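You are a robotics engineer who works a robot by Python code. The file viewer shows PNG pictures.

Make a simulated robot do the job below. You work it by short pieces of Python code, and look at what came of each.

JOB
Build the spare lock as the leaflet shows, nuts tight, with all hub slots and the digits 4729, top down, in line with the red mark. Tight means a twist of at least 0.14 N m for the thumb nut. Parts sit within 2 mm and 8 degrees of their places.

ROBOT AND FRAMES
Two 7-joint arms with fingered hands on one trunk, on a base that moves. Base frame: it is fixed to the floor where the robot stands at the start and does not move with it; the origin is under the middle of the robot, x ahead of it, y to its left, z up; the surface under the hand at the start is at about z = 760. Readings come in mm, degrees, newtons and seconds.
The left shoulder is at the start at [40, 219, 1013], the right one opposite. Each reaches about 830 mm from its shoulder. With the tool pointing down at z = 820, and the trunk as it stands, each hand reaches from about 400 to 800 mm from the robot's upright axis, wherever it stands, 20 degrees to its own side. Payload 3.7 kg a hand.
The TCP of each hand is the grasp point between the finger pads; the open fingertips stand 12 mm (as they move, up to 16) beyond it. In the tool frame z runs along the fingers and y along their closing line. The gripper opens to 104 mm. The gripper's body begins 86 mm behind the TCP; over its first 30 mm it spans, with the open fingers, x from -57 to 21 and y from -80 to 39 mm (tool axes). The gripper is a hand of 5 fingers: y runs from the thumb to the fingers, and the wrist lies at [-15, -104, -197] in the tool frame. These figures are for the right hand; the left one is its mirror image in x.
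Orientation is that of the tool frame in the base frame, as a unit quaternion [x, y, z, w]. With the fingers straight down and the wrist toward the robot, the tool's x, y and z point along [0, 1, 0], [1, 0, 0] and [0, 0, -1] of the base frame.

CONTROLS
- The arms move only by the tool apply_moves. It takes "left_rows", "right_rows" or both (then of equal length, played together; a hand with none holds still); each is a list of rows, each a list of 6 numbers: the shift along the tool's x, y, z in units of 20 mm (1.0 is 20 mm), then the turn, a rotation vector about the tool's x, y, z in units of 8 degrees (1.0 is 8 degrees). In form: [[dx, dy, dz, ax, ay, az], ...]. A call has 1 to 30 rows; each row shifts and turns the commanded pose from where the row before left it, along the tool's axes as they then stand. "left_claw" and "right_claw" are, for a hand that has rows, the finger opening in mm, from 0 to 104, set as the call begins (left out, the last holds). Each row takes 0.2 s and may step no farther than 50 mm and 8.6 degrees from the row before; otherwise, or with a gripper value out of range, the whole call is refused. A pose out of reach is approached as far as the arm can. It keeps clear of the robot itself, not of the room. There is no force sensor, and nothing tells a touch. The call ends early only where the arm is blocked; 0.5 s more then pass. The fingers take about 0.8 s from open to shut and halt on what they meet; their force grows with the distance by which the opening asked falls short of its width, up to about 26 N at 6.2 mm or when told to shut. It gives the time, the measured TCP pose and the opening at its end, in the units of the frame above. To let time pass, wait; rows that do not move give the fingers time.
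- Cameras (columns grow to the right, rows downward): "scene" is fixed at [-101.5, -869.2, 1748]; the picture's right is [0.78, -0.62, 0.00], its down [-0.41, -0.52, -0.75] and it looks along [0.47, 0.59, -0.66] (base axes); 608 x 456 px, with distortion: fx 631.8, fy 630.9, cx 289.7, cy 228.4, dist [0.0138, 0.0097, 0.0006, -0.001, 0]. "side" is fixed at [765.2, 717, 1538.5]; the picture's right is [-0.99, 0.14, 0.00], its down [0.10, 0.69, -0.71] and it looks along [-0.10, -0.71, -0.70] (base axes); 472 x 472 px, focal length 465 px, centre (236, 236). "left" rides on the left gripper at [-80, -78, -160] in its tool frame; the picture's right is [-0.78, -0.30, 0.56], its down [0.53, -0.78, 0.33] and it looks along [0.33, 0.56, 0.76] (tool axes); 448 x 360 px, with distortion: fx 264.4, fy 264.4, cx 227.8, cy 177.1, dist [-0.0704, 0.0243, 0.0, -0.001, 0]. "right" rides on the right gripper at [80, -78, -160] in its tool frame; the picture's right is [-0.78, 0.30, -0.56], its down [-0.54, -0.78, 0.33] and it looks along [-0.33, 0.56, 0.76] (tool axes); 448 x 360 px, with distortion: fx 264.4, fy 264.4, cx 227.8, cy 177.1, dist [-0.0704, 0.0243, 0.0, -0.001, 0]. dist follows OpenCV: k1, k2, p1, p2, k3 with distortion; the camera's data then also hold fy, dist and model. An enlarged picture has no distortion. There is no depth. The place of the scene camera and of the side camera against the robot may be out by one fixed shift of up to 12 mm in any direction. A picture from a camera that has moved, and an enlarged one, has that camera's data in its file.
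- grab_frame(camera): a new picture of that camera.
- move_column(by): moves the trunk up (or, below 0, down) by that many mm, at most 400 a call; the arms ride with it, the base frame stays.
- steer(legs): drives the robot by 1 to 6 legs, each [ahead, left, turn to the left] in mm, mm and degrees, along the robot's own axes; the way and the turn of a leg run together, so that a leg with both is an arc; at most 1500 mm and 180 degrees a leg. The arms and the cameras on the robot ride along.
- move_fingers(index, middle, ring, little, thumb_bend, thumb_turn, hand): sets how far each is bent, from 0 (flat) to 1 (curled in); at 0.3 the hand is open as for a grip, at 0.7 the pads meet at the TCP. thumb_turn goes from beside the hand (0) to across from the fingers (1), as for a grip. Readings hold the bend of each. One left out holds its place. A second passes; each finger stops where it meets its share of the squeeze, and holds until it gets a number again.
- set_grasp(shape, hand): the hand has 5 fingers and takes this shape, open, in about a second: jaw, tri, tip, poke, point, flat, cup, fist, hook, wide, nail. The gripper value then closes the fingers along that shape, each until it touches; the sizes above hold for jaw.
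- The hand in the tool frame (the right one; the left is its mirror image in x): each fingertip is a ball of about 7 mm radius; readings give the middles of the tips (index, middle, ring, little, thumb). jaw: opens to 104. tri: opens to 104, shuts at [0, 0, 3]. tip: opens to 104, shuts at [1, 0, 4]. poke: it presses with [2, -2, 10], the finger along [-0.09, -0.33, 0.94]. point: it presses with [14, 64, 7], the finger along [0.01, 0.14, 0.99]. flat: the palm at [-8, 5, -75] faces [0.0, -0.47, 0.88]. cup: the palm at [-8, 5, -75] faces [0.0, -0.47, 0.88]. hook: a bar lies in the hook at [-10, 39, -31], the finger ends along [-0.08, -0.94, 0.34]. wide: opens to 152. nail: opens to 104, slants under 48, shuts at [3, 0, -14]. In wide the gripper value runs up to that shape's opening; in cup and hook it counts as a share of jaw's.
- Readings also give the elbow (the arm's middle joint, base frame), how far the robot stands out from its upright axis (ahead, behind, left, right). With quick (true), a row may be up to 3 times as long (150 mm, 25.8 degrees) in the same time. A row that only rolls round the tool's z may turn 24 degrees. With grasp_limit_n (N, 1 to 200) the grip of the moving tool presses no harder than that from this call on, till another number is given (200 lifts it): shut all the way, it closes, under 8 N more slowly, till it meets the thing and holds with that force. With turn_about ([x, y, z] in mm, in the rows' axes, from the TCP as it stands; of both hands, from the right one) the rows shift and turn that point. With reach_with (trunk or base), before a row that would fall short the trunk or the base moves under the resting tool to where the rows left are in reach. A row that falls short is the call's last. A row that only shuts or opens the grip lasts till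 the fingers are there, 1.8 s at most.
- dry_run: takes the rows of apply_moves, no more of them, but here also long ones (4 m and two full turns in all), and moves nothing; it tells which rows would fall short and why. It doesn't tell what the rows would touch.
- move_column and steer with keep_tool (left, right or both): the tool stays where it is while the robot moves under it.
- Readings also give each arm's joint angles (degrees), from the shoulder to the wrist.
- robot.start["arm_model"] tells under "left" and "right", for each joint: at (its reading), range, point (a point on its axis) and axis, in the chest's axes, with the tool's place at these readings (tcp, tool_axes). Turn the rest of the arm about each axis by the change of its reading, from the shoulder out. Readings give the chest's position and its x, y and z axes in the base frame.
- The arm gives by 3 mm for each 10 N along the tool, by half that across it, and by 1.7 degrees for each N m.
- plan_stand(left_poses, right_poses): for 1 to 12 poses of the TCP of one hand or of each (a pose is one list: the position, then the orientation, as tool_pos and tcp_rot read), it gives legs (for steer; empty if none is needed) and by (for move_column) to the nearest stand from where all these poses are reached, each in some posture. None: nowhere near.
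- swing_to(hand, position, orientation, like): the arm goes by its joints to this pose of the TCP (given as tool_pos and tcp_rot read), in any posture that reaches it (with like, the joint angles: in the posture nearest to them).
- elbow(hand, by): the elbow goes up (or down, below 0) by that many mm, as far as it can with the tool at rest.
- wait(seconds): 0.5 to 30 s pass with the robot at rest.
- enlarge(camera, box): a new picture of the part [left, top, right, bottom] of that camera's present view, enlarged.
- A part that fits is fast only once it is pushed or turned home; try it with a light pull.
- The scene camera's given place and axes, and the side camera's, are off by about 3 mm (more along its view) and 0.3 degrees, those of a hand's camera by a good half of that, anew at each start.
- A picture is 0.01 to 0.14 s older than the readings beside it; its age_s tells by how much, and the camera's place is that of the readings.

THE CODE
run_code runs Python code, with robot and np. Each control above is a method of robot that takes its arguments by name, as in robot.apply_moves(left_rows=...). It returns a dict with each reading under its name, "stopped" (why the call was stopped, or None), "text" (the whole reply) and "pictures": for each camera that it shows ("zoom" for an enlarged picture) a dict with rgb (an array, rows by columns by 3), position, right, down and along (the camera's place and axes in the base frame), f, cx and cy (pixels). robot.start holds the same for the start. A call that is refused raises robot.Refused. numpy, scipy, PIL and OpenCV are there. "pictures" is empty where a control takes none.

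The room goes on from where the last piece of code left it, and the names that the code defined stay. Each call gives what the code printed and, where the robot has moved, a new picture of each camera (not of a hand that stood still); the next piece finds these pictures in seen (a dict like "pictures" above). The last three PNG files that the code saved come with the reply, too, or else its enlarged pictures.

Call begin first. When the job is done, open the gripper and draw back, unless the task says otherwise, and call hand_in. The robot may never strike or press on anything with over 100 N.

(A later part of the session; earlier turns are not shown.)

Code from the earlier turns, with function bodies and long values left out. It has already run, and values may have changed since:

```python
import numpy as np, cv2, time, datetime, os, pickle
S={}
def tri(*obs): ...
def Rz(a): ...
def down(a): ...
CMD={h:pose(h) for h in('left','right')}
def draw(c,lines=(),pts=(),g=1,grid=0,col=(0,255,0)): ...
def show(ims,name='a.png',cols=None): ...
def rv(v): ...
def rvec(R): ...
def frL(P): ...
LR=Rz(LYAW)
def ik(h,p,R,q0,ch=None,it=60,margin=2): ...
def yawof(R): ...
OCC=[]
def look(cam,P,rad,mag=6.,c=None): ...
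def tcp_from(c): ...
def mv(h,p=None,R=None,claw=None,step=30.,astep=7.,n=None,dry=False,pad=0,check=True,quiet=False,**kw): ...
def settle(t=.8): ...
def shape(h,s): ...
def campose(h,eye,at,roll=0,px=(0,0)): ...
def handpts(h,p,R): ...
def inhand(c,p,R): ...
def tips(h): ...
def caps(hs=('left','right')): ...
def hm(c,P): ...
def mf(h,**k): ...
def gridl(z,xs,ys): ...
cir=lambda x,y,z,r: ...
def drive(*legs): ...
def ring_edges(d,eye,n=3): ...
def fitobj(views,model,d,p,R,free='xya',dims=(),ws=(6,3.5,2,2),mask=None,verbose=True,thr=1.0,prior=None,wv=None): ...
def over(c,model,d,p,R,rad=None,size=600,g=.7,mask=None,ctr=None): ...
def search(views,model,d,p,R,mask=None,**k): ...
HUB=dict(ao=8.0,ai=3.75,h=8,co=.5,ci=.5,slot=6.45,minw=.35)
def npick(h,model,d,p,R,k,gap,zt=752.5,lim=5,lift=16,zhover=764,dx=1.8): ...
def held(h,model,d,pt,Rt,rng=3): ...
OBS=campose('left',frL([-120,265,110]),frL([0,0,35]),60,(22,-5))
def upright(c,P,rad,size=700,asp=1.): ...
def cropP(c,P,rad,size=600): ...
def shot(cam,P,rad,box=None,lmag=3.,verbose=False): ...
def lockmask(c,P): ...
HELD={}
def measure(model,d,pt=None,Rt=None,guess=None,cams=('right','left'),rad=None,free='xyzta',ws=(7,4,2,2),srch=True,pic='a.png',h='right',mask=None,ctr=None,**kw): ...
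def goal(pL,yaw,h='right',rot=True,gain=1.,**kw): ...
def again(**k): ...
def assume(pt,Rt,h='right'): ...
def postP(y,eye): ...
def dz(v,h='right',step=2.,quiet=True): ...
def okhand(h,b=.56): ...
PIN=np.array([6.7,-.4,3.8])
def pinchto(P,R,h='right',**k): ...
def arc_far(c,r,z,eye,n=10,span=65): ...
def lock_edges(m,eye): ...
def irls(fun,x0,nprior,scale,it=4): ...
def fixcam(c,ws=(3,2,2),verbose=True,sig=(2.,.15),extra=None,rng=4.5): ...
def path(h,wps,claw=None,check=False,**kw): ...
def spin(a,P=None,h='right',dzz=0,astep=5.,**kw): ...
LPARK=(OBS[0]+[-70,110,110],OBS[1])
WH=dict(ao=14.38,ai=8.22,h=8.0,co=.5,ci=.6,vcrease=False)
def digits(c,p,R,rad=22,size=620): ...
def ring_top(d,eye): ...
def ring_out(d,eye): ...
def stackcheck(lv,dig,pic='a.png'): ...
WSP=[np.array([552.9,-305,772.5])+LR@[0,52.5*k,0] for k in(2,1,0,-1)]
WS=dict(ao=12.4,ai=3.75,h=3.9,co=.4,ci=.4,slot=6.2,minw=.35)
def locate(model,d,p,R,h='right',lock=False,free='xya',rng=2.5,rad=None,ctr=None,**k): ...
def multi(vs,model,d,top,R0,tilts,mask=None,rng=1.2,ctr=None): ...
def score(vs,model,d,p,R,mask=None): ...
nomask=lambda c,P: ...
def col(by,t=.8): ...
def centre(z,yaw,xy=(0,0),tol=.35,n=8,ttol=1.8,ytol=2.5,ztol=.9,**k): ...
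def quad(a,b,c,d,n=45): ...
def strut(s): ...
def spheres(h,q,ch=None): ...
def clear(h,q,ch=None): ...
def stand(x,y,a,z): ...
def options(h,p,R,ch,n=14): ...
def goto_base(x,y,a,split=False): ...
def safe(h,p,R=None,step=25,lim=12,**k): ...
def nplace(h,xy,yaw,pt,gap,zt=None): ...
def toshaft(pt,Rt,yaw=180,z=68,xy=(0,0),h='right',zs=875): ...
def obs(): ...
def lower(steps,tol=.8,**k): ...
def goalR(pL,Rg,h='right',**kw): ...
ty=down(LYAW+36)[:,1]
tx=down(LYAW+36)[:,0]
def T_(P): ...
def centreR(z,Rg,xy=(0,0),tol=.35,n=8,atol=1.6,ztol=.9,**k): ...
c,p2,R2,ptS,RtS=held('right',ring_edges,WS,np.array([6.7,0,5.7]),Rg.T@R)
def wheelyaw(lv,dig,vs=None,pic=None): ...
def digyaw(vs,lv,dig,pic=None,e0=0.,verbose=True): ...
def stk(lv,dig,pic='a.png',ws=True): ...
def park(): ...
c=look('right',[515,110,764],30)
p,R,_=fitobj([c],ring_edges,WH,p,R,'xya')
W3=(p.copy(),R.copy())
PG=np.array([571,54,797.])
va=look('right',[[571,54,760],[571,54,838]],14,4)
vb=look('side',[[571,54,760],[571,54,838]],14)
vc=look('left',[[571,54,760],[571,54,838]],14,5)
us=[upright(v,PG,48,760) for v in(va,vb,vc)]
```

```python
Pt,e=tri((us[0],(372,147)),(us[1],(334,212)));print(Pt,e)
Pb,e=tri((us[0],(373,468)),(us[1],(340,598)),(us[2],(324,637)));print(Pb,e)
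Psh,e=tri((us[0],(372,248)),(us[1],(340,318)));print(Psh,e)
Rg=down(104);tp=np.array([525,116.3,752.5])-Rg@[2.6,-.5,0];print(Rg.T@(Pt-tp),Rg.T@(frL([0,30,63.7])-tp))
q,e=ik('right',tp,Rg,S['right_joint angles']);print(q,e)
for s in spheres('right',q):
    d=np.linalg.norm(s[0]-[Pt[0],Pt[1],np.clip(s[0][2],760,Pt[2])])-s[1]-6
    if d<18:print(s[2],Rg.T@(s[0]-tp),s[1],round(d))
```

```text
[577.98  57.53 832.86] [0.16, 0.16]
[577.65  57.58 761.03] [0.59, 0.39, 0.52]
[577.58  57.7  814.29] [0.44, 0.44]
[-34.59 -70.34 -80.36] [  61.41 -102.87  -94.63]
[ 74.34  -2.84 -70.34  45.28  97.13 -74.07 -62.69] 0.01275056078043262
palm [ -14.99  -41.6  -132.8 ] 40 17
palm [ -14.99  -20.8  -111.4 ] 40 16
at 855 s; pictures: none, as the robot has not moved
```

```python
PLUG0=np.array([577.7,57.6,760.])
p,R=W3
mv('right',tp*[1,1,0]+[0,0,830],Rg,quiet=True)
c1,(c,pW,RW,ptW,RtW)=npick('right',ring_edges,WH,p,R,108,39,dx=3.)
show(digits(c,pW,RW),'b.png')
assert S['right_width']>20
toshaft(ptW,RtW,yaw=180-252,z=66,zs=880);obs();settle(1)
measure(ring_edges,WH,ptW,RtW);tips('right')
```

```text
p [524.87 115.43 759.74] yaw -4.3 tilt [0. 0.] {} med 0.39 n [110] in 0.75 sd [0.07 0.13 0.21 0.44]
off [  1.82  -0.59 -14.97]
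right at [528.7 116.2 754.3] err [-0.94 -0.68  1.8 ] ang [ 0.19  0.37 -0.05] w 40.7 q [ 80  -2 -82  45 110 -70 -64]
w 40.7 index [0.8, 27.1, -13.3] thumb [2.1, -28.0, -15.7] bend [0.65, 0.93, 0.95, 0.96, 0.43, 1.0]
w 24.4 index [2.7, 19.4, -14.4] thumb [2.9, -21.3, -14.9] bend [0.72, 1.0, 1.0, 1.0, 0.5, 1.0]
w 24.5 index [2.7, 19.4, -14.4] thumb [2.9, -21.3, -14.9] bend [0.72, 1.0, 1.0, 1.0, 0.5, 1.0]
p [523.73 114.66 774.25] yaw -4.5 tilt [0.28 0.06] {} med 0.37 n [103] in 0.72 sd [0.07 0.14 0.21 0.18 0.25 0.41]
in tool: origin [ 3.98 -0.69 -5.96] axis tilt [-0.15 -0.12] yaw vs tool 251.8
right at [497.9 -29.8 843.4] err [-0.1  -0.06 -0.07] ang [ 0.05  0.26 -0.02] w 24.1 q [ 103   34 -102  106   77  -51   39]
left at [507.6 107.  881. ] err [-1.56 -1.32 -1.02] ang [-0.2   0.07 -0.11] w 0.0 q [ 36  48 -32 108 112 -37 -73]
LOCK pos [-1.48 -1.48 65.32] yaw 289.3 tilt [-0.68 -0.7 ] | tool [ 3.16 -0.79 -5.55] | tcp-cmd [-1.86 -0.88 -0.29]
w 24.1 index [1.8, 18.9, -14.5] thumb [2.6, -21.0, -14.8] bend [0.72, 1.0, 1.0, 1.0, 0.5, 1.0]
at 875 s; pictures: scene, right, left, side, b.png, a.png
```

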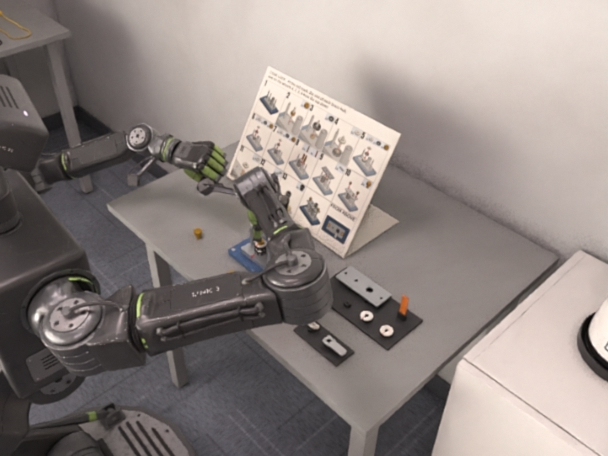

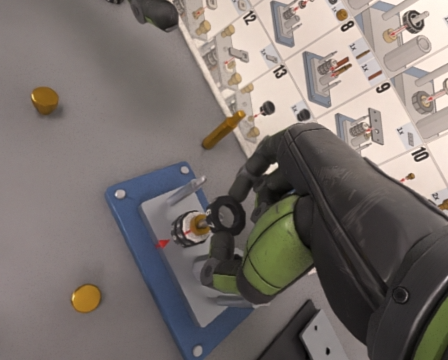

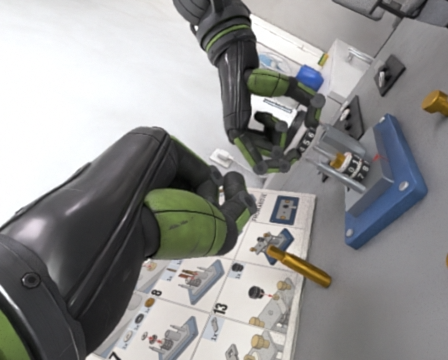

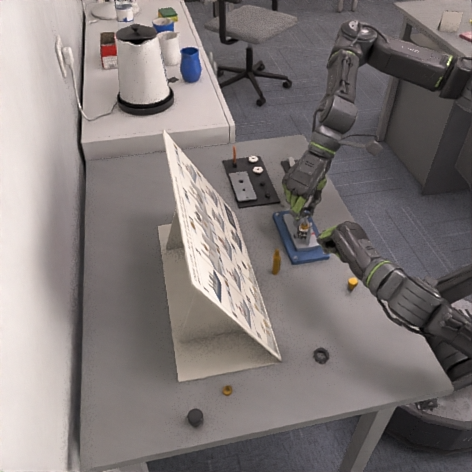

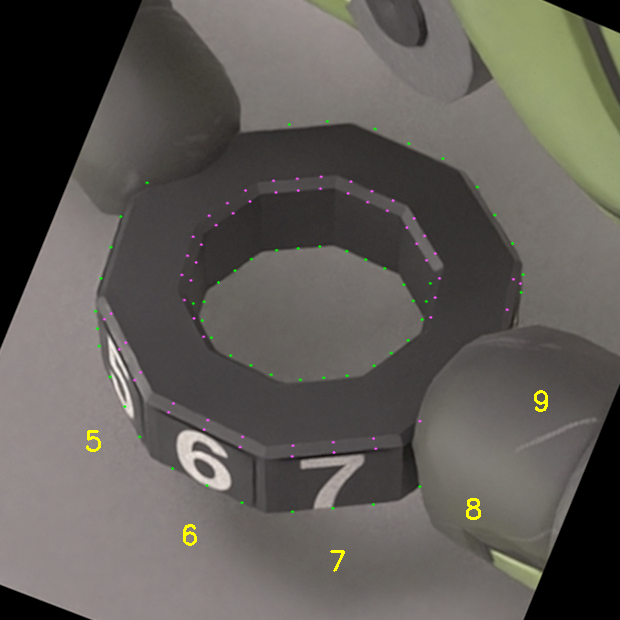

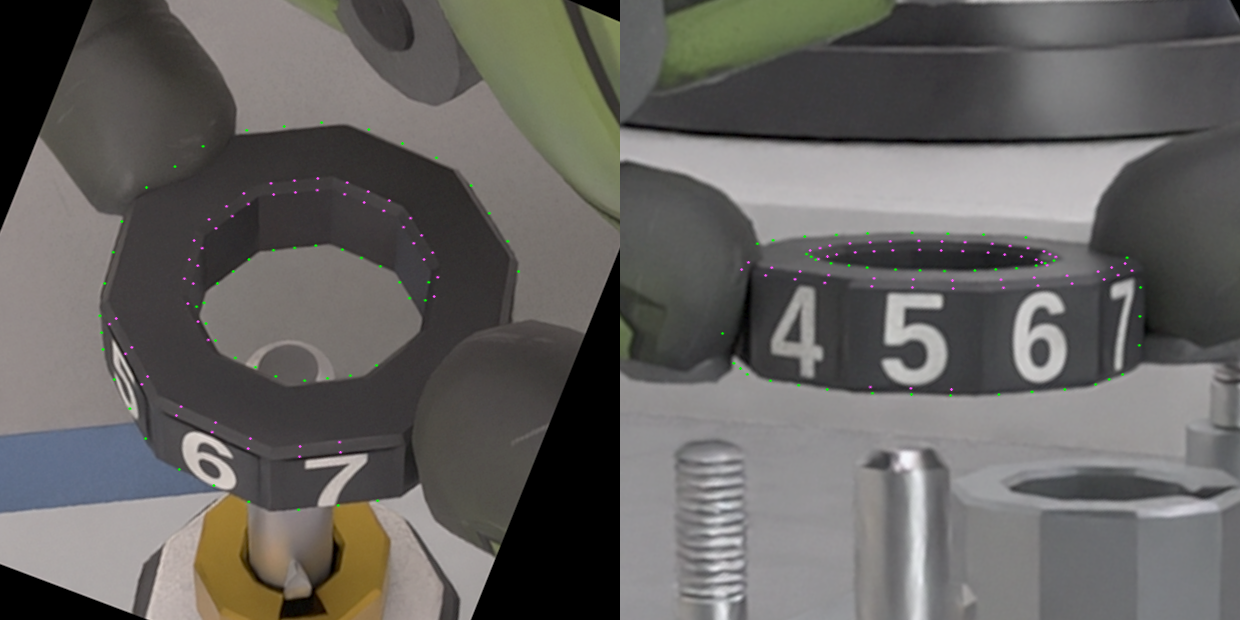

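```python
T5=rv(ty*5)
if (T5@[0,0,1.])@tx>0:T5=rv(-ty*5)
RgW=rv(rvec(T5)*.5)@LR@Rz(288.5)
goalR([0,0,62],RgW,step=3,quiet=True);goalR([0,0,36],RgW,step=3,quiet=True);settle(.9);again(srch=False,pic=None)
ok=centreR(35,RgW,tol=.4,pic=None);print(ok)
if ok: print(lower([3,3.5],tol=.8))
```

```text
LOCK pos [ 0.22 -0.21 35.11] yaw 288.7 tilt [ 1.45 -1.81] | tool [ 3.12 -0.77 -5.44] | tcp-cmd [-1.64 -1.07 -1.06]
True
col -3 chest [1.7, 3.3, 1016.9]
LOCK pos [ 0.51 -0.49 31.93] yaw 288.9 tilt [ 1.55 -1.98] | tool [ 3.14 -0.7  -5.36] | tcp-cmd [-1.37 -1.4  -1.16]
col -3.5 chest [0.8, 3.1, 1013.3]
LOCK pos [ 0.56  0.35 28.97] yaw 288.6 tilt [ 1.76 -1.99] | tool [ 3.36 -0.88 -5.67] | tcp-cmd [-1.12 -0.59 -0.95]
True
at 882 s; pictures: scene, right, left, side, a.png
```

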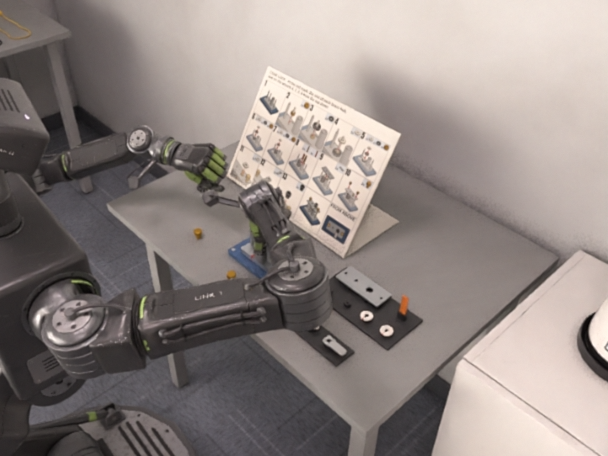

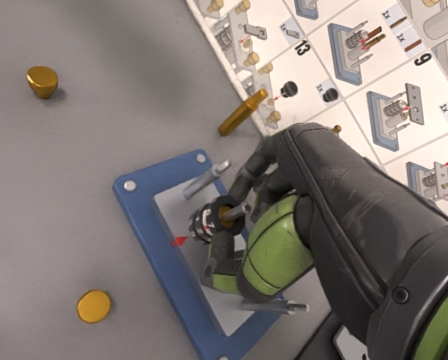

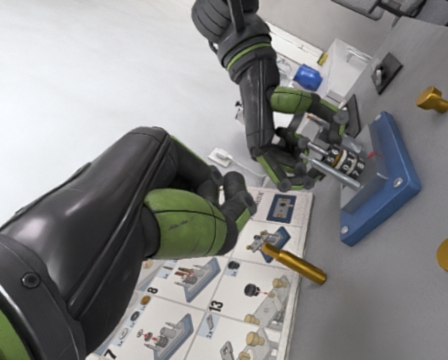

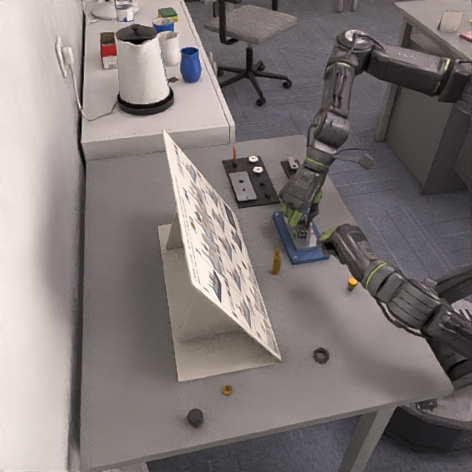

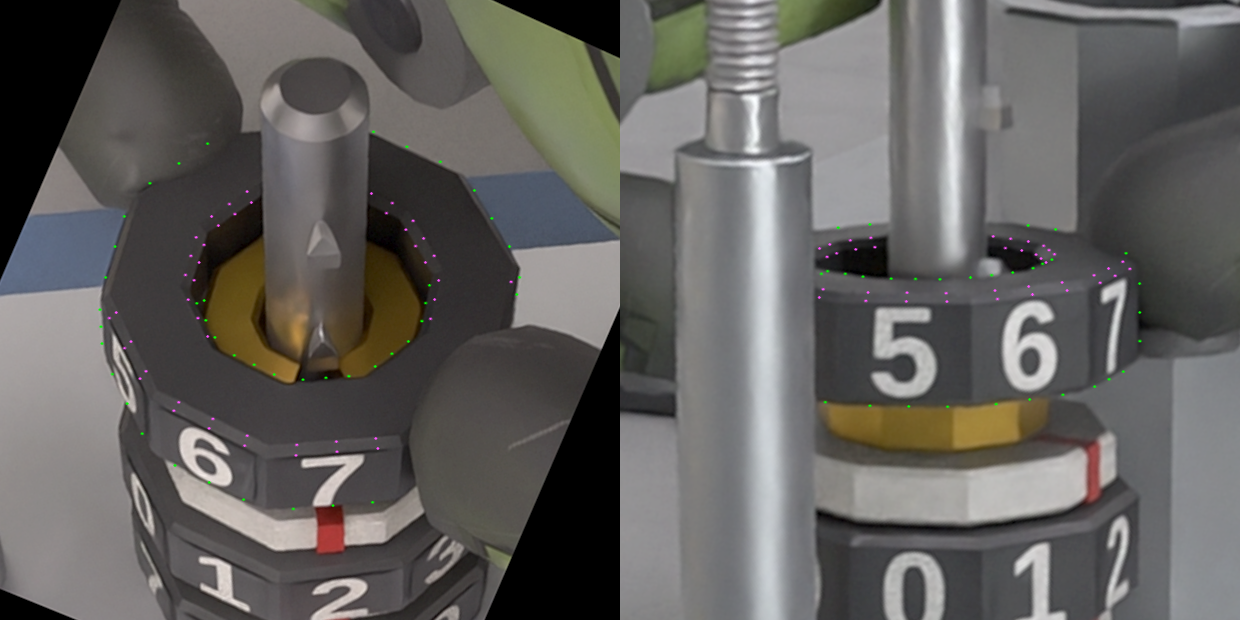

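```python
col(-1.5);mv('right',claw=37,grasp_limit_n=200,quiet=True);settle(1.);tips('right')
col(20);dz(22,step=6);col(1020-S['chest position'][2]);settle()
stackcheck(2,7);digyaw(HELD['vs'],2,7);digyaw(HELD['vs'],1,2)
```

```text
col -1.5 chest [0.7, 3.1, 1013.3]
w 36.8 index [2.2, 26.0, -14.5] thumb [0.7, -27.2, -15.0] bend [0.66, 0.93, 0.95, 0.96, 0.45, 1.0]
col 20 chest [1.3, 2.0, 1029.6]
col -9.599999999999909 chest [1.5, 2.4, 1020.4]
LOCK pos [ 0.39 -0.27 24.48] yaw 287.2 tilt [0. 0.] | tool [ 1.59 -0.52 30.07] | tcp-cmd [-1.07 -0.95 -0.55]
level 2 wheel off -0.8 hub off -0.0 hub at [ 0.49 -0.08 24.46]
wheel 2 digit 7 off -1.4 xy [ 0.17 -0.2 ] faces 5 res [-0.02  0.01  0.06  0.05 -0.1 ]
wheel 1 digit 2 off 1.1 xy [ 0.25 -0.25] faces 3 res [ 0.06  0.03 -0.09]
at 891 s; pictures: scene, right, left, side, a.png
```

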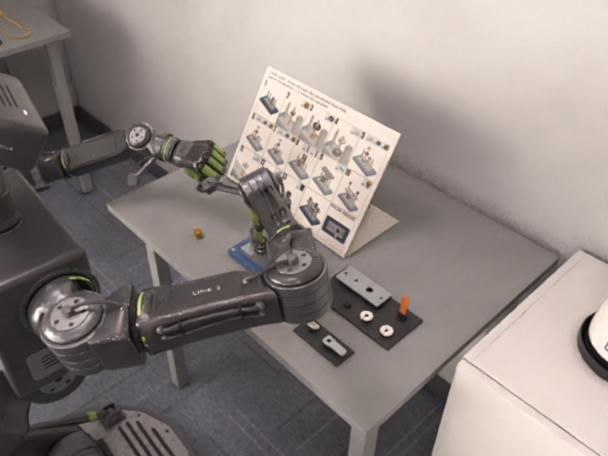

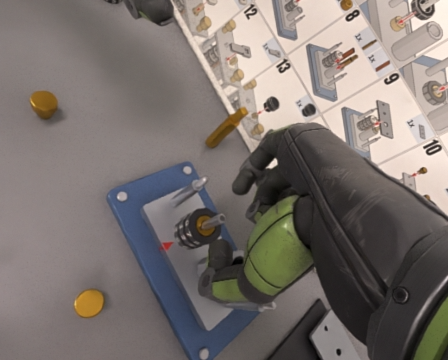

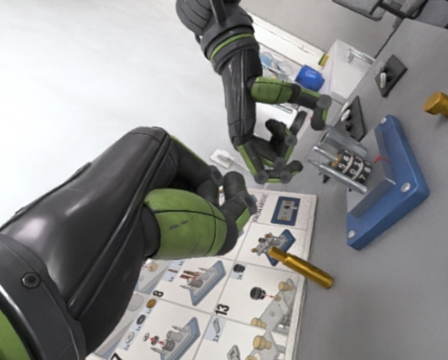

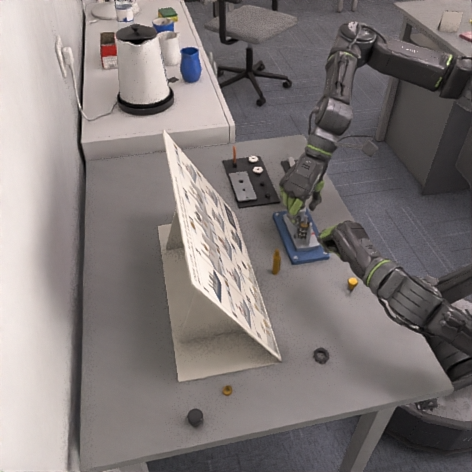

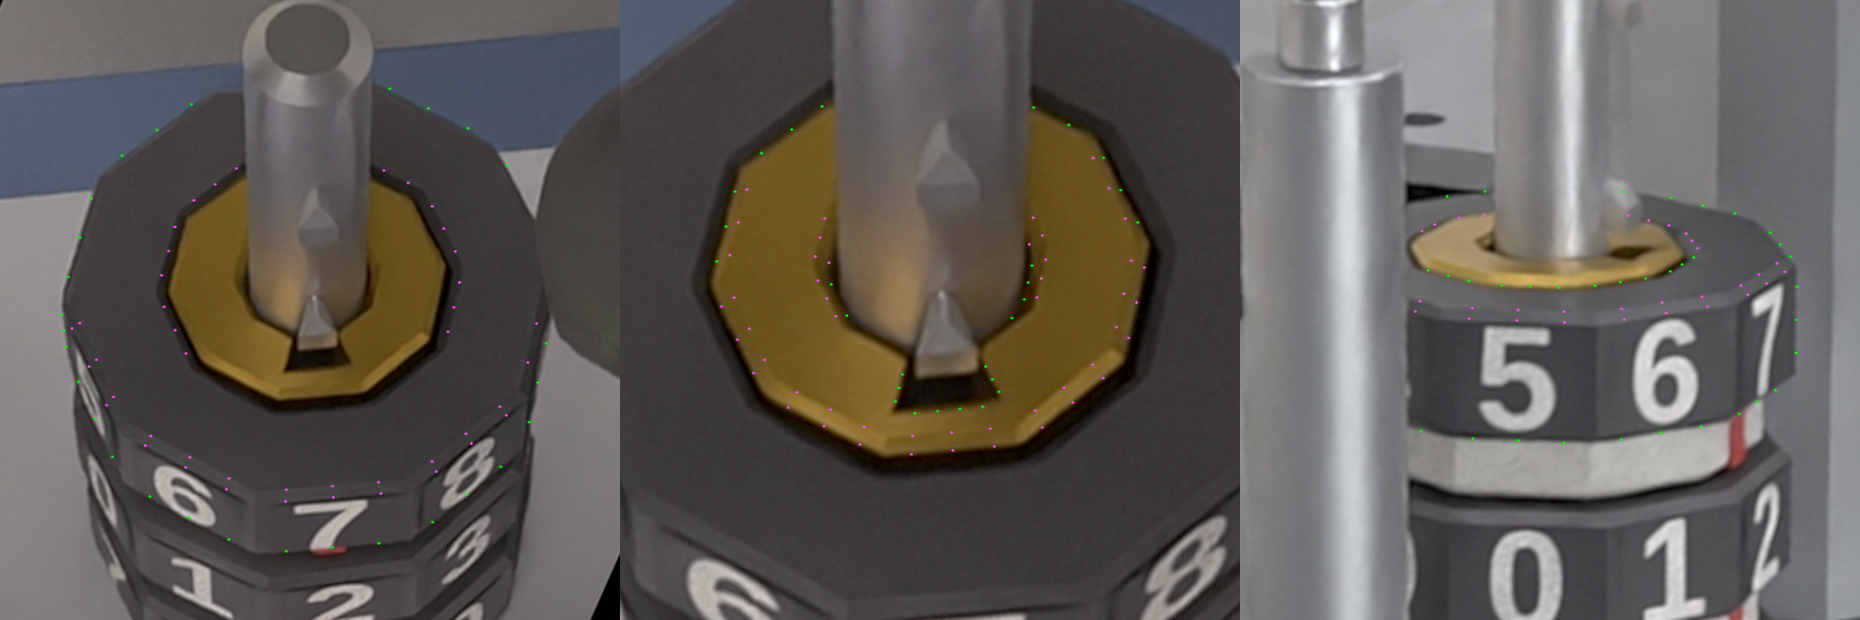

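```python
OCC[:]=[(0,0,13.8,0,32.2)]
mv('right',CMD['right'][0]*[1,1,0]+[0,0,890],step=12,quiet=True)
Rg=down(40.3);mv('right',WSP[2]+[0,0,110]-Rg@PIN,Rg)
def slim(h,b=.58):
    mf(h,index=.45,thumb_bend=.45,thumb_turn=.95,middle=.95,ring=.95,little=.95)
    mf(h,index=b,thumb_bend=b,thumb_turn=.95);mf(h,index=b,thumb_bend=b,thumb_turn=.95);tips(h)
slim('right')
def washer_approach(i):
    global p,R,Rg
    mv('right',WSP[i]+[0,0,32]-Rg@PIN,Rg,step=15,grasp_limit_n=8);settle();tips('right');print(S['right_fingertips'])
    c=look('right',WSP[i]+[0,0,2],18)
    p,R=search([c],ring_edges,WS,WSP[i],Rz(184.3),rng=4,yaws=[-4,0,4]);p,R,d=fitobj([c],ring_edges,WS,p,R,'xyza',prior=lambda pp,RR:np.array([(pp[2]-772.4)*.7]))
    HELD['tp'],HELD['tR']=tcp_from(c);Rg=down(yawof(R)-144)
    pinchto(p+[0,0,10],Rg,step=8,quiet=True);pinchto(p+[0,0,1.9],Rg,step=3,quiet=True);settle()
    p,R=locate(ring_edges,WS,p,R,free='xyza');c2=look('side',p+[20,0,15],50,4)
    show([over(HELD['vs'][0],ring_edges,WS,p,R,24,620,g=.7),cropP(c2,p+[20,0,15],55,620)['rgb']])
washer_approach(2)
```

```text
right at [ 557.7 -309.6  885.1] err [ 0.16  0.25 -1.2 ] ang [ 0.25  0.26 -0.2 ] w 36.8 q [101  61 -94  84 107 -61 -20]
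w 34.8 index [5.6, 23.9, 3.7] thumb [6.0, -26.2, 3.9] bend [0.57, 0.95, 0.95, 0.95, 0.57, 0.97]
right at [ 557.  -310.4  806.9] err [-0.54 -0.55 -1.4 ] ang [ 0.05  0.1  -0.1 ] w 34.8 q [ 93  62 -97  85 105 -50 -22]
w 34.8 index [5.6, 23.9, 3.7] thumb [6.0, -26.2, 3.9] bend [0.57, 0.95, 0.95, 0.95, 0.57, 0.97]
[[5.6, 23.9, 3.7], [-8.7, -12.1, -48.5], [-24.7, -14.5, -53.9], [-35.1, -14.0, -59.2], [6.0, -26.2, 3.9]]
p [ 553.04 -304.53  771.71] yaw -175.9 tilt [0. 0.] {} med 0.19 n [109] in 0.96 sd [0.11 0.01 0.19 0.18]
p [ 552.15 -305.45  772.59] yaw -175.7 tilt [0. 0.] {} med 0.20 n [125] in 0.90 sd [0.1  0.01 0.15 0.17]
pinch - part [ 1.14 -1.41 -0.27] (tool x, y, up)
at 904 s; pictures: scene, right, side, a.png
```

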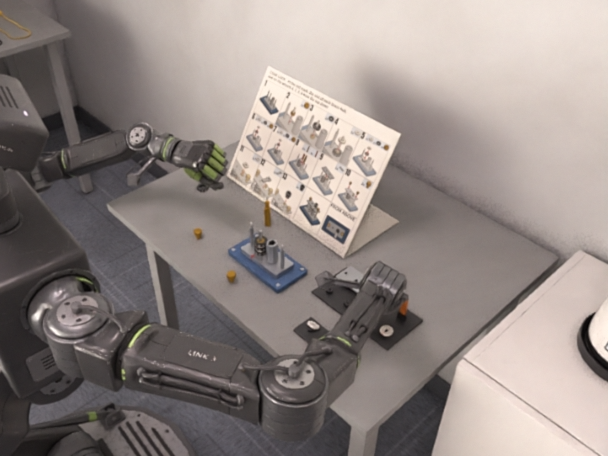

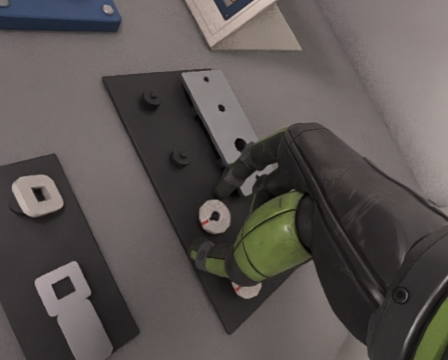

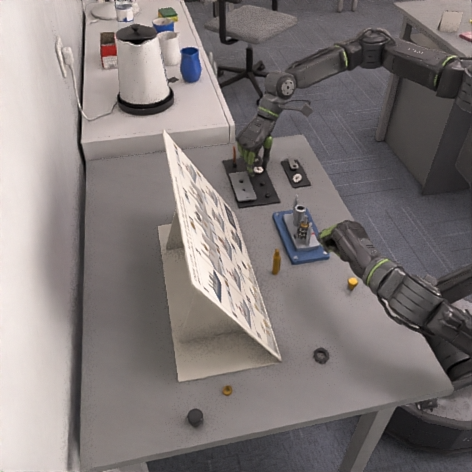

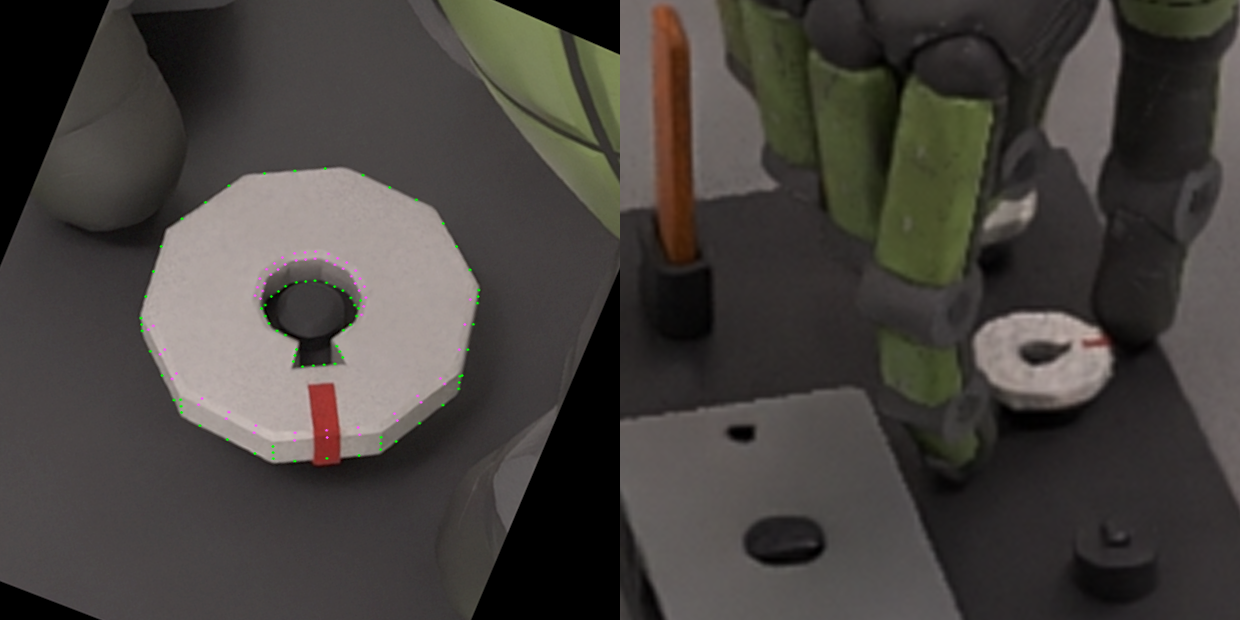

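```python
def washer_take():
    global ptS,RtS
    pinchto(p+[0,0,1.6]+Rg@[.8,0,0],Rg,quiet=True);settle(.6)
    mf('right',index=.665,thumb_bend=.638,thumb_turn=.95);settle(1);tips('right')
    dz(12,step=3);settle();tips('right')
    c,p2,R2,ptS,RtS=held('right',ring_edges,WS,np.array([6.3,0,5.7]),Rg.T@R)
    show(over(c,ring_edges,WS,p2,R2,22,620),'b.png')
washer_take()
assert S['right_width']>19 and abs(ptS[2]-5.7)<2.5 and np.linalg.norm(RtS[:2,2])<.17
toshaft(ptS,RtS,yaw=180,z=68,zs=885);obs();settle(1)
measure(ring_edges,WS,ptS,RtS,pic=None);tips('right')
ok=centre(61.5,180,xy=(-.1,.15),tol=.3,n=10);print(ok)
```

```text
w 22.7 index [7.0, 20.8, 4.5] thumb [9.3, -17.5, 3.2] bend [0.59, 0.95, 0.95, 0.95, 0.64, 0.96]
w 23.1 index [7.3, 19.2, 5.1] thumb [7.7, -19.4, 3.3] bend [0.6, 0.95, 0.95, 0.95, 0.63, 0.97]
p [ 554.91 -304.79  784.43] yaw 174.3 tilt [1.42 0.31] {} med 0.18 n [108] in 0.88 sd [0.18 0.01 0.26 0.26 0.23 0.18]
in tool: origin [4.88 0.55 6.27] axis tilt [ 0.6  -1.37] yaw vs tool 134.1
right at [497.  -32.2 857.7] err [-1.14 -1.4  -0.04] ang [-0.01  0.13  0.04] w 23.0 q [ 102   36 -100  104   85  -49   23]
left at [507.  106.4 881.8] err [-2.16 -1.92 -0.22] ang [-0.11  0.18 -0.11] w 0.0 q [ 36  49 -33 108 112 -37 -73]
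LOCK pos [-1.73 -1.06 68.71] yaw 180.2 tilt [ 0.31 -0.39] | tool [5.11 0.18 5.57] | tcp-cmd [-1.21 -1.05  0.02]
w 23.0 index [7.3, 19.2, 5.1] thumb [7.7, -19.4, 3.3] bend [0.6, 0.95, 0.95, 0.95, 0.63, 0.97]
LOCK pos [ 0.42 -0.29 61.01] yaw 180.1 tilt [ 0.37 -0.48] | tool [5.05 0.27 5.74] | tcp-cmd [-0.77 -1.48 -0.31]
LOCK pos [-0.17  0.05 61.07] yaw 179.8 tilt [ 0.41 -0.44] | tool [5.12 0.17 5.56] | tcp-cmd [-0.9  -1.41 -0.91]
True
at 922 s; pictures: scene, right, side, b.png, a.png
```

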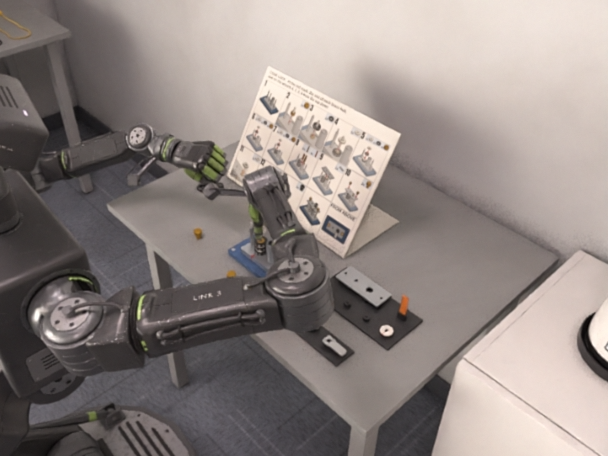

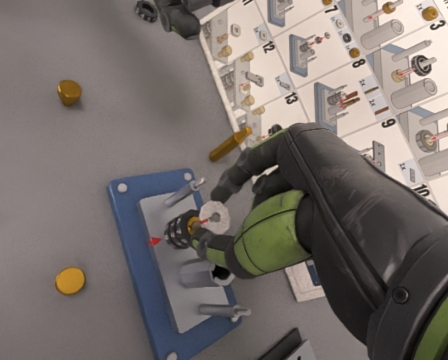

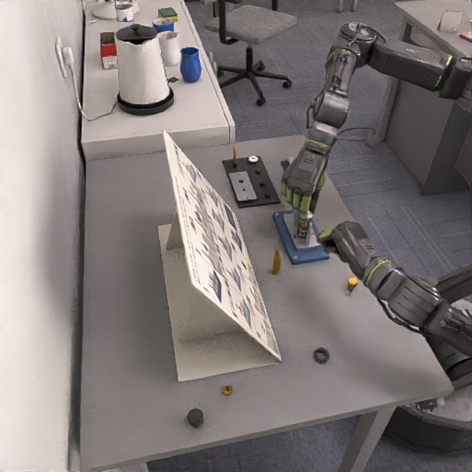

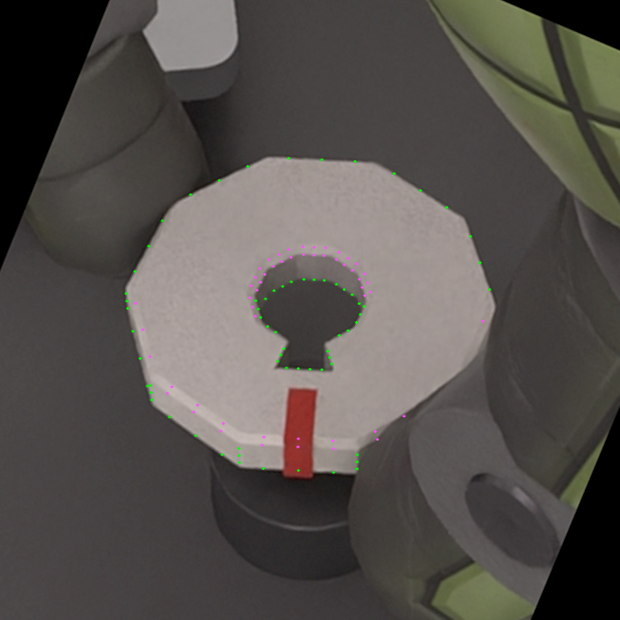

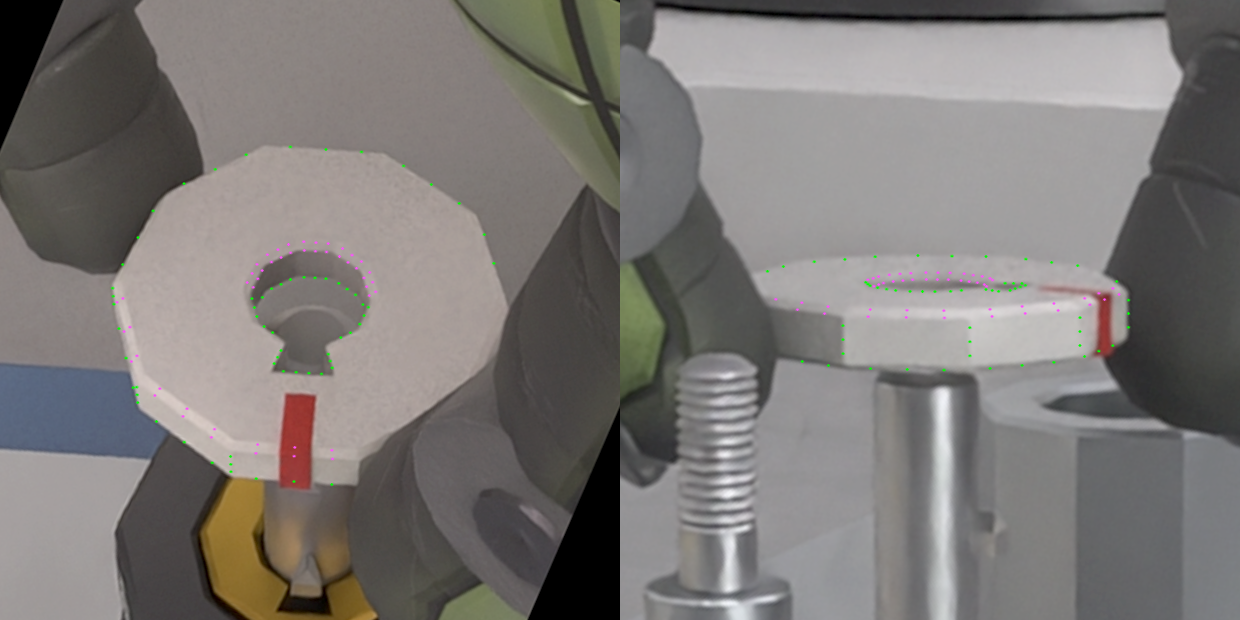

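```python
ok=lower([2.5,2.5,5,6,4],tol=1.);print(ok)
if ok:
    mf('right',index=.55,thumb_bend=.57);settle(1);tips('right')
    col(1022-S['chest position'][2]);settle();stk(2,7)
```

```text
col -2.5 chest [1.6, 2.1, 1019.7]
LOCK pos [-0.1   0.3  58.48] yaw 180.3 tilt [ 0.28 -0.29] | tool [4.95 0.38 5.95] | tcp-cmd [-1.12 -1.21 -0.61]
col -2.5 chest [0.5, 1.3, 1014.7]
LOCK pos [-0.22  0.08 56.07] yaw 180.2 tilt [ 0.2 -0.1] | tool [4.87 0.22 5.63] | tcp-cmd [-1.18 -1.26 -0.85]
col -5 chest [1.6, 1.8, 1012.0]
LOCK pos [ 0.01 -0.22 51.03] yaw 180.2 tilt [ 0.3  -0.37] | tool [4.98 0.27 5.71] | tcp-cmd [-0.88 -1.65 -0.81]
col -6 chest [0.8, 2.8, 1006.7]
LOCK pos [ 0.27 -0.35 44.67] yaw 183.2 tilt [-1.26  0.03] | tool [4.54 0.51 5.76] | tcp-cmd [-1.1  -1.66 -1.12]
col -4 chest [1.1, 1.4, 1001.9]
LOCK pos [ 0.09 -0.48 40.61] yaw 183.1 tilt [-0.78 -0.59] | tool [4.48 0.36 5.8 ] | tcp-cmd [-1.21 -1.66 -1.15]
True
w 39.3 index [5.8, 26.9, 5.3] thumb [6.6, -26.7, 4.4] bend [0.54, 0.95, 0.95, 0.95, 0.58, 0.96]
col 20.100000000000023 chest [0.8, 2.8, 1021.0]
LOCK pos [ 0.43 -0.   32.72] yaw 183.3 tilt [0. 0.] | tool [ 4.85  0.12 33.49] | tcp-cmd [-1.1  -1.57 -1.44]
wheel 1 digit 2 off 1.0 xy [ 0.54 -0.21] faces 5 res [ 0.08  0.03 -0.03  0.19 -0.26]
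wheel 2 digit 7 off -1.2 xy [ 0.21 -0.12] faces 5 res [-0.02  0.    0.06  0.05 -0.1 ]
at 934 s; pictures: scene, right, side, a.png
```

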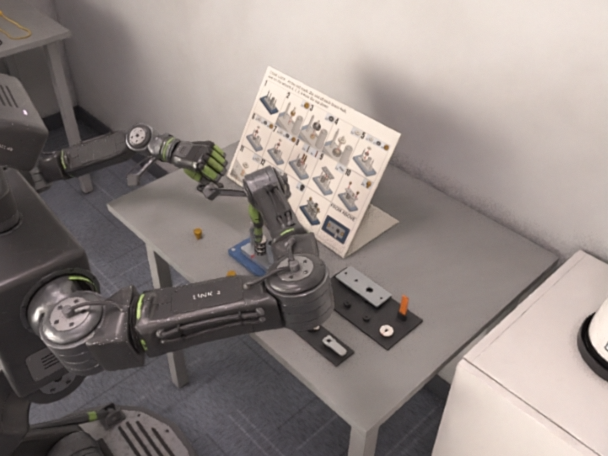

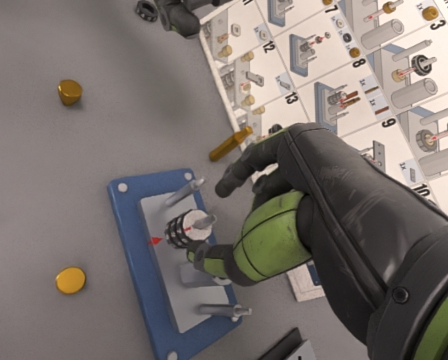

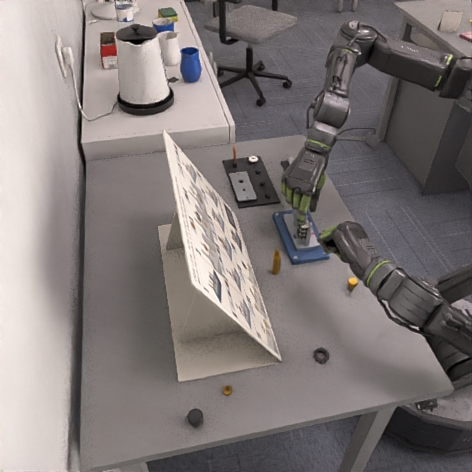

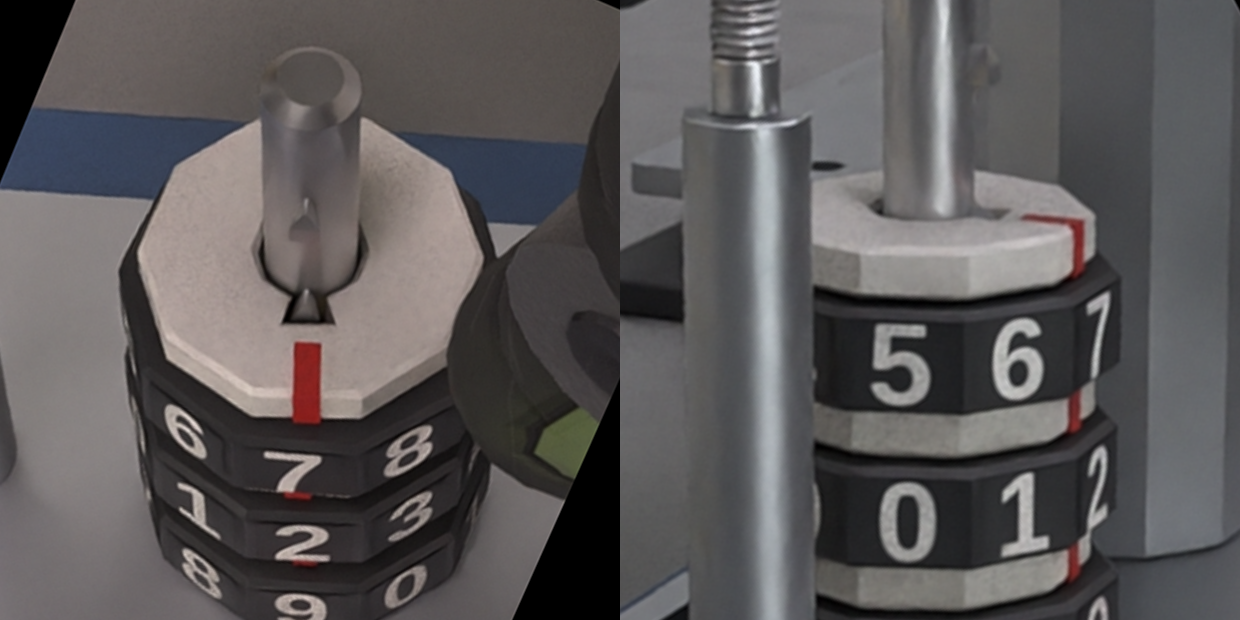

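```python
OCC[:]=[(0,0,13.8,0,32.2),(0,0,12.3,32,36.4)]
mv('right',CMD['right'][0]*[1,1,0]+[0,0,900],step=12,quiet=True)
RPARK=(np.array([440,-250,930.]),down(30));mv('right',*RPARK,grasp_limit_n=200)
shape('right','nail');mv('right',claw=27,quiet=True)
mv('left',CMD['left'][0]+[0,0,40],quiet=True)
mv('left',[470,260,920],OBS[1],quiet=True)
mv('left',[480,300,900],down(-25))
shape('left','nail');mv('left',claw=27,grasp_limit_n=200,quiet=True);tips('left')
for bx in(60,100):
  for y in(-25,-61,11):
    q,e=ik('left',np.array([717,319,752.]),down(y),S['left_joint angles'],stand(bx,2,0,1020));print(bx,y,q.round(),round(e,1),clear('left',q,stand(bx,2,0,1020)))
```

```text
right at [ 437.3 -252.4  929. ] err [-2.7 -2.4 -1. ] ang [ 0.36 -0.07 -0.  ] w 38.9 q [ 118   73 -100  119   94  -65   18]
left at [479.3 300.8 900. ] err [-0.7  0.8  0. ] ang [ 0.1   0.06 -0.  ] w 0.0 q [ 61  64 -38 110  78 -82  12]
w 27.6 index [-1.8, 19.7, -13.5] thumb [-1.8, -20.7, -15.4] bend [0.71, 0.93, 0.95, 0.96, 0.5, 1.0]
60 -25 [ 63.  37. -46.  57.  68. -64. -18.] 0.0 (31, 'palm', 198, 'curl')
60 -61 [ 81.  20. -46.   5.  85. -78. -83.] 3.5 (37, 'palm', 194, 'curl')
60 11 [ 61.  37. -50.  69.  41. -69.  34.] 0.0 (8, 'palm', 189, 'index')
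100 -25 [ 57.  45. -45.  72.  68. -64. -11.] 0.0 (31, 'palm', 198, 'curl')
100 -61 [ 66.  36. -45.  45.  88. -79. -63.] 0.0 (40, 'palm', 191, 'curl')
100 11 [ 57.  44. -49.  82.  41. -73.  40.] 0.1 (8, 'palm', 189, 'index')
at 950 s; pictures: scene, right, left, side
```

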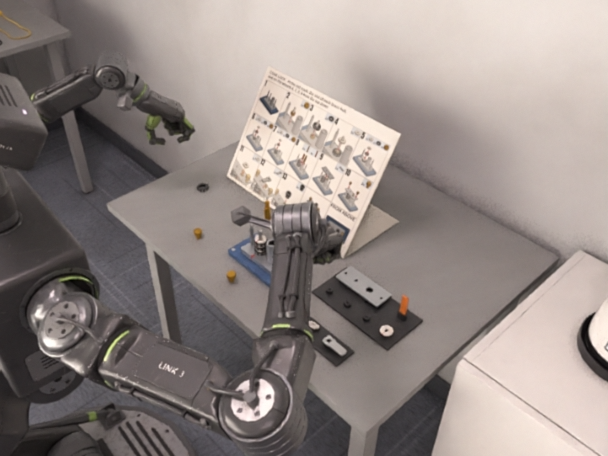

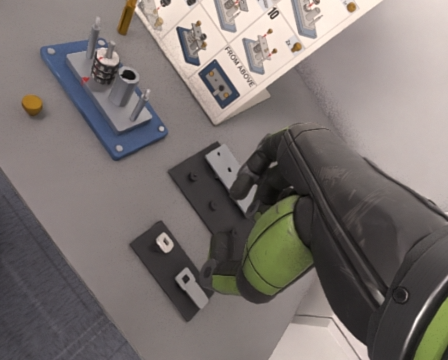

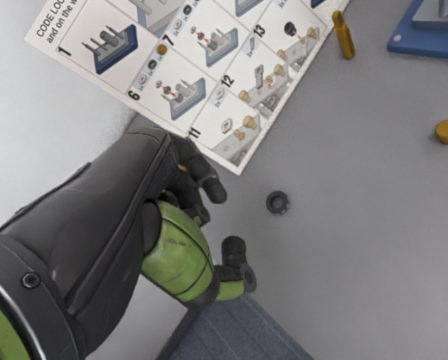

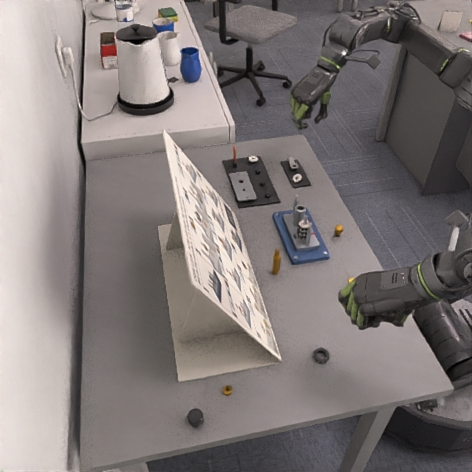

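```python
drive([70,0,0])
safe('left',[640,350,840],down(-25));safe('left',[712,328,800],down(-25));settle()
c=look('left',[717,319,764],24)
p,R=search([c],ring_edges,HUB,np.array([717,319,760.]),Rz(-97),rng=12,step=.7,yaws=np.arange(-16,17,4.));p,R,_=fitobj([c],ring_edges,HUB,p,R,'xya')
show(over(c,ring_edges,HUB,p,R,20,600))
```

```text
base [68.5, 2.0, 0.5] stands [540.0, 416.0, 576.0, 585.0] chest [71.0, 3.8, 1022.2] L [548.8, 301.2, 901.0] R [508.1, -250.1, 928.8]
left [640.4 348.2 837.5] clear (34, 'index', 272, 'curl') q [ 60.  54. -41.  84.  74. -74.  -7.] elbow [284.4, 475.6, 935.7] chest z 1021.7
left [713.  326.1 799.5] clear (29, 'palm', 201, 'curl') q [ 65.  40. -44.  63.  69. -70. -15.] elbow [338.8, 419.8, 929.1] chest z 1021.7
p [716.79 318.19 760.  ] yaw -97.0 tilt [0. 0.] {} med 0.19 n [135] in 0.91 sd [0.01 0.01 0.26]
at 958 s; pictures: scene, right, left, side, a.png
```

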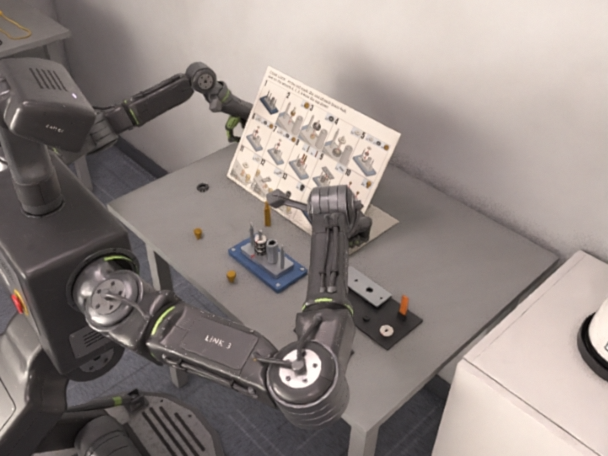

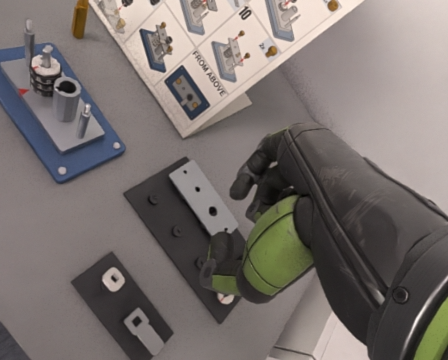

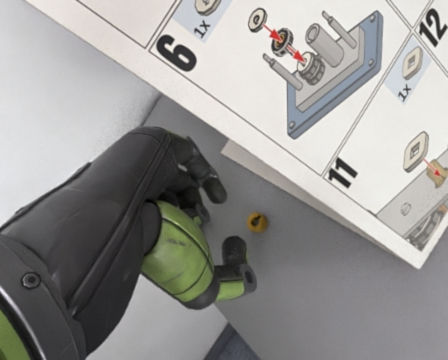

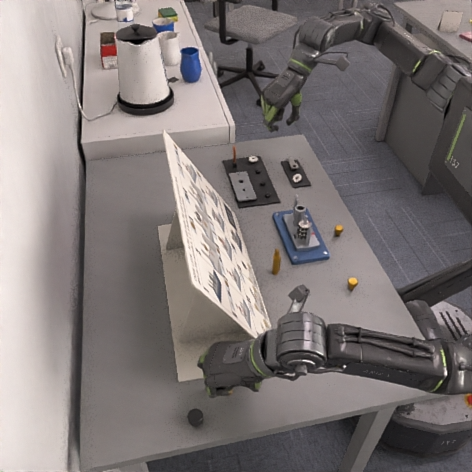

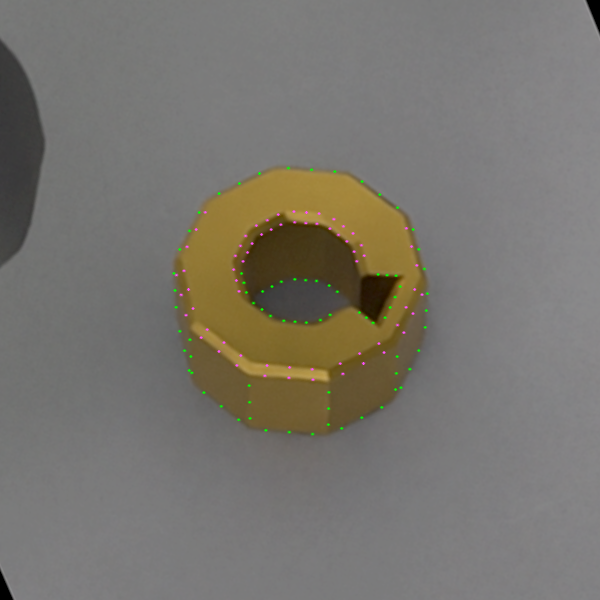

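```python
c1,(c,pD,RD_,ptD,RtD)=npick('left',ring_edges,HUB,p,R,72,27,dx=2.4)
show(over(c,ring_edges,HUB,pD,RD_,16,600))
assert S['left_width']>8
safe('left',[712,330,800],step=12);safe('left',[620,350,840]);safe('left',[560,280,850])
drive([-68,0,0]);tips('left')
for y in(-60,-45):
    mv('left',[490,118,753],down(y),dry=True)
```

```text
p [717.25 319.18 759.32] yaw -96.9 tilt [0. 0.] {} med 0.24 n [117] in 0.93 sd [0.18 0.07 0.3  0.23]
off [  1.17   3.48 -18.73]
left at [719.5 322.  752.4] err [ 0.07 -1.64 -0.1 ] ang [ 0.06 -0.1  -0.22] w 27.4 q [ 62  38 -44  59  68 -64 -18]
w 27.5 index [-1.8, 19.7, -13.5] thumb [-1.9, -21.2, -14.5] bend [0.71, 0.93, 0.95, 0.96, 0.5, 1.0]
w 12.4 index [-3.7, 12.5, -13.7] thumb [-2.2, -15.9, -15.5] bend [0.74, 0.98, 1.0, 1.0, 0.5, 1.0]
w 11.3 index [-3.5, 11.9, -14.7] thumb [-2.2, -15.9, -15.5] bend [0.74, 1.0, 1.0, 1.0, 0.5, 1.0]
p [716.68 319.01 773.54] yaw -98.8 tilt [ 1.54 -1.49] {} med 0.19 n [102] in 0.95 sd [0.18 0.06 0.26 0.25 0.19 0.25]
in tool: origin [-3.73 -1.44 -4.46] axis tilt [ 0.63 -2.1 ] yaw vs tool 286.4
left [712.2 329.  797.9] clear (32, 'palm', 201, 'curl') q [ 65.  40. -43.  63.  68. -70. -16.] elbow [338.2, 417.4, 927.5] chest z 1021.7
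left [620.6 349.3 840.1] clear (36, 'index', 292, 'curl') q [ 58.  58. -40.  89.  75. -74.  -5.] elbow [265.6, 486.7, 939.7] chest z 1020.9
left [559.2 278.7 847.1] clear (58, 'index', 358, 'curl') q [ 54.  61. -40. 110.  71. -76.  14.] elbow [247.6, 493.5, 938.5] chest z 1020.9
base [1.8, 5.3, 0.2] stands [545.0, 416.0, 569.0, 585.0] chest [1.7, 1.2, 1021.5] L [491.1, 278.8, 846.6] R [439.9, -251.5, 927.8]
w 11.6 index [-3.5, 11.9, -14.7] thumb [-2.2, -15.9, -15.5] bend [0.74, 1.0, 1.0, 1.0, 0.5, 1.0]
every row is in reach
every row is in reach
at 972 s; pictures: scene, right, left, side, a.png
```

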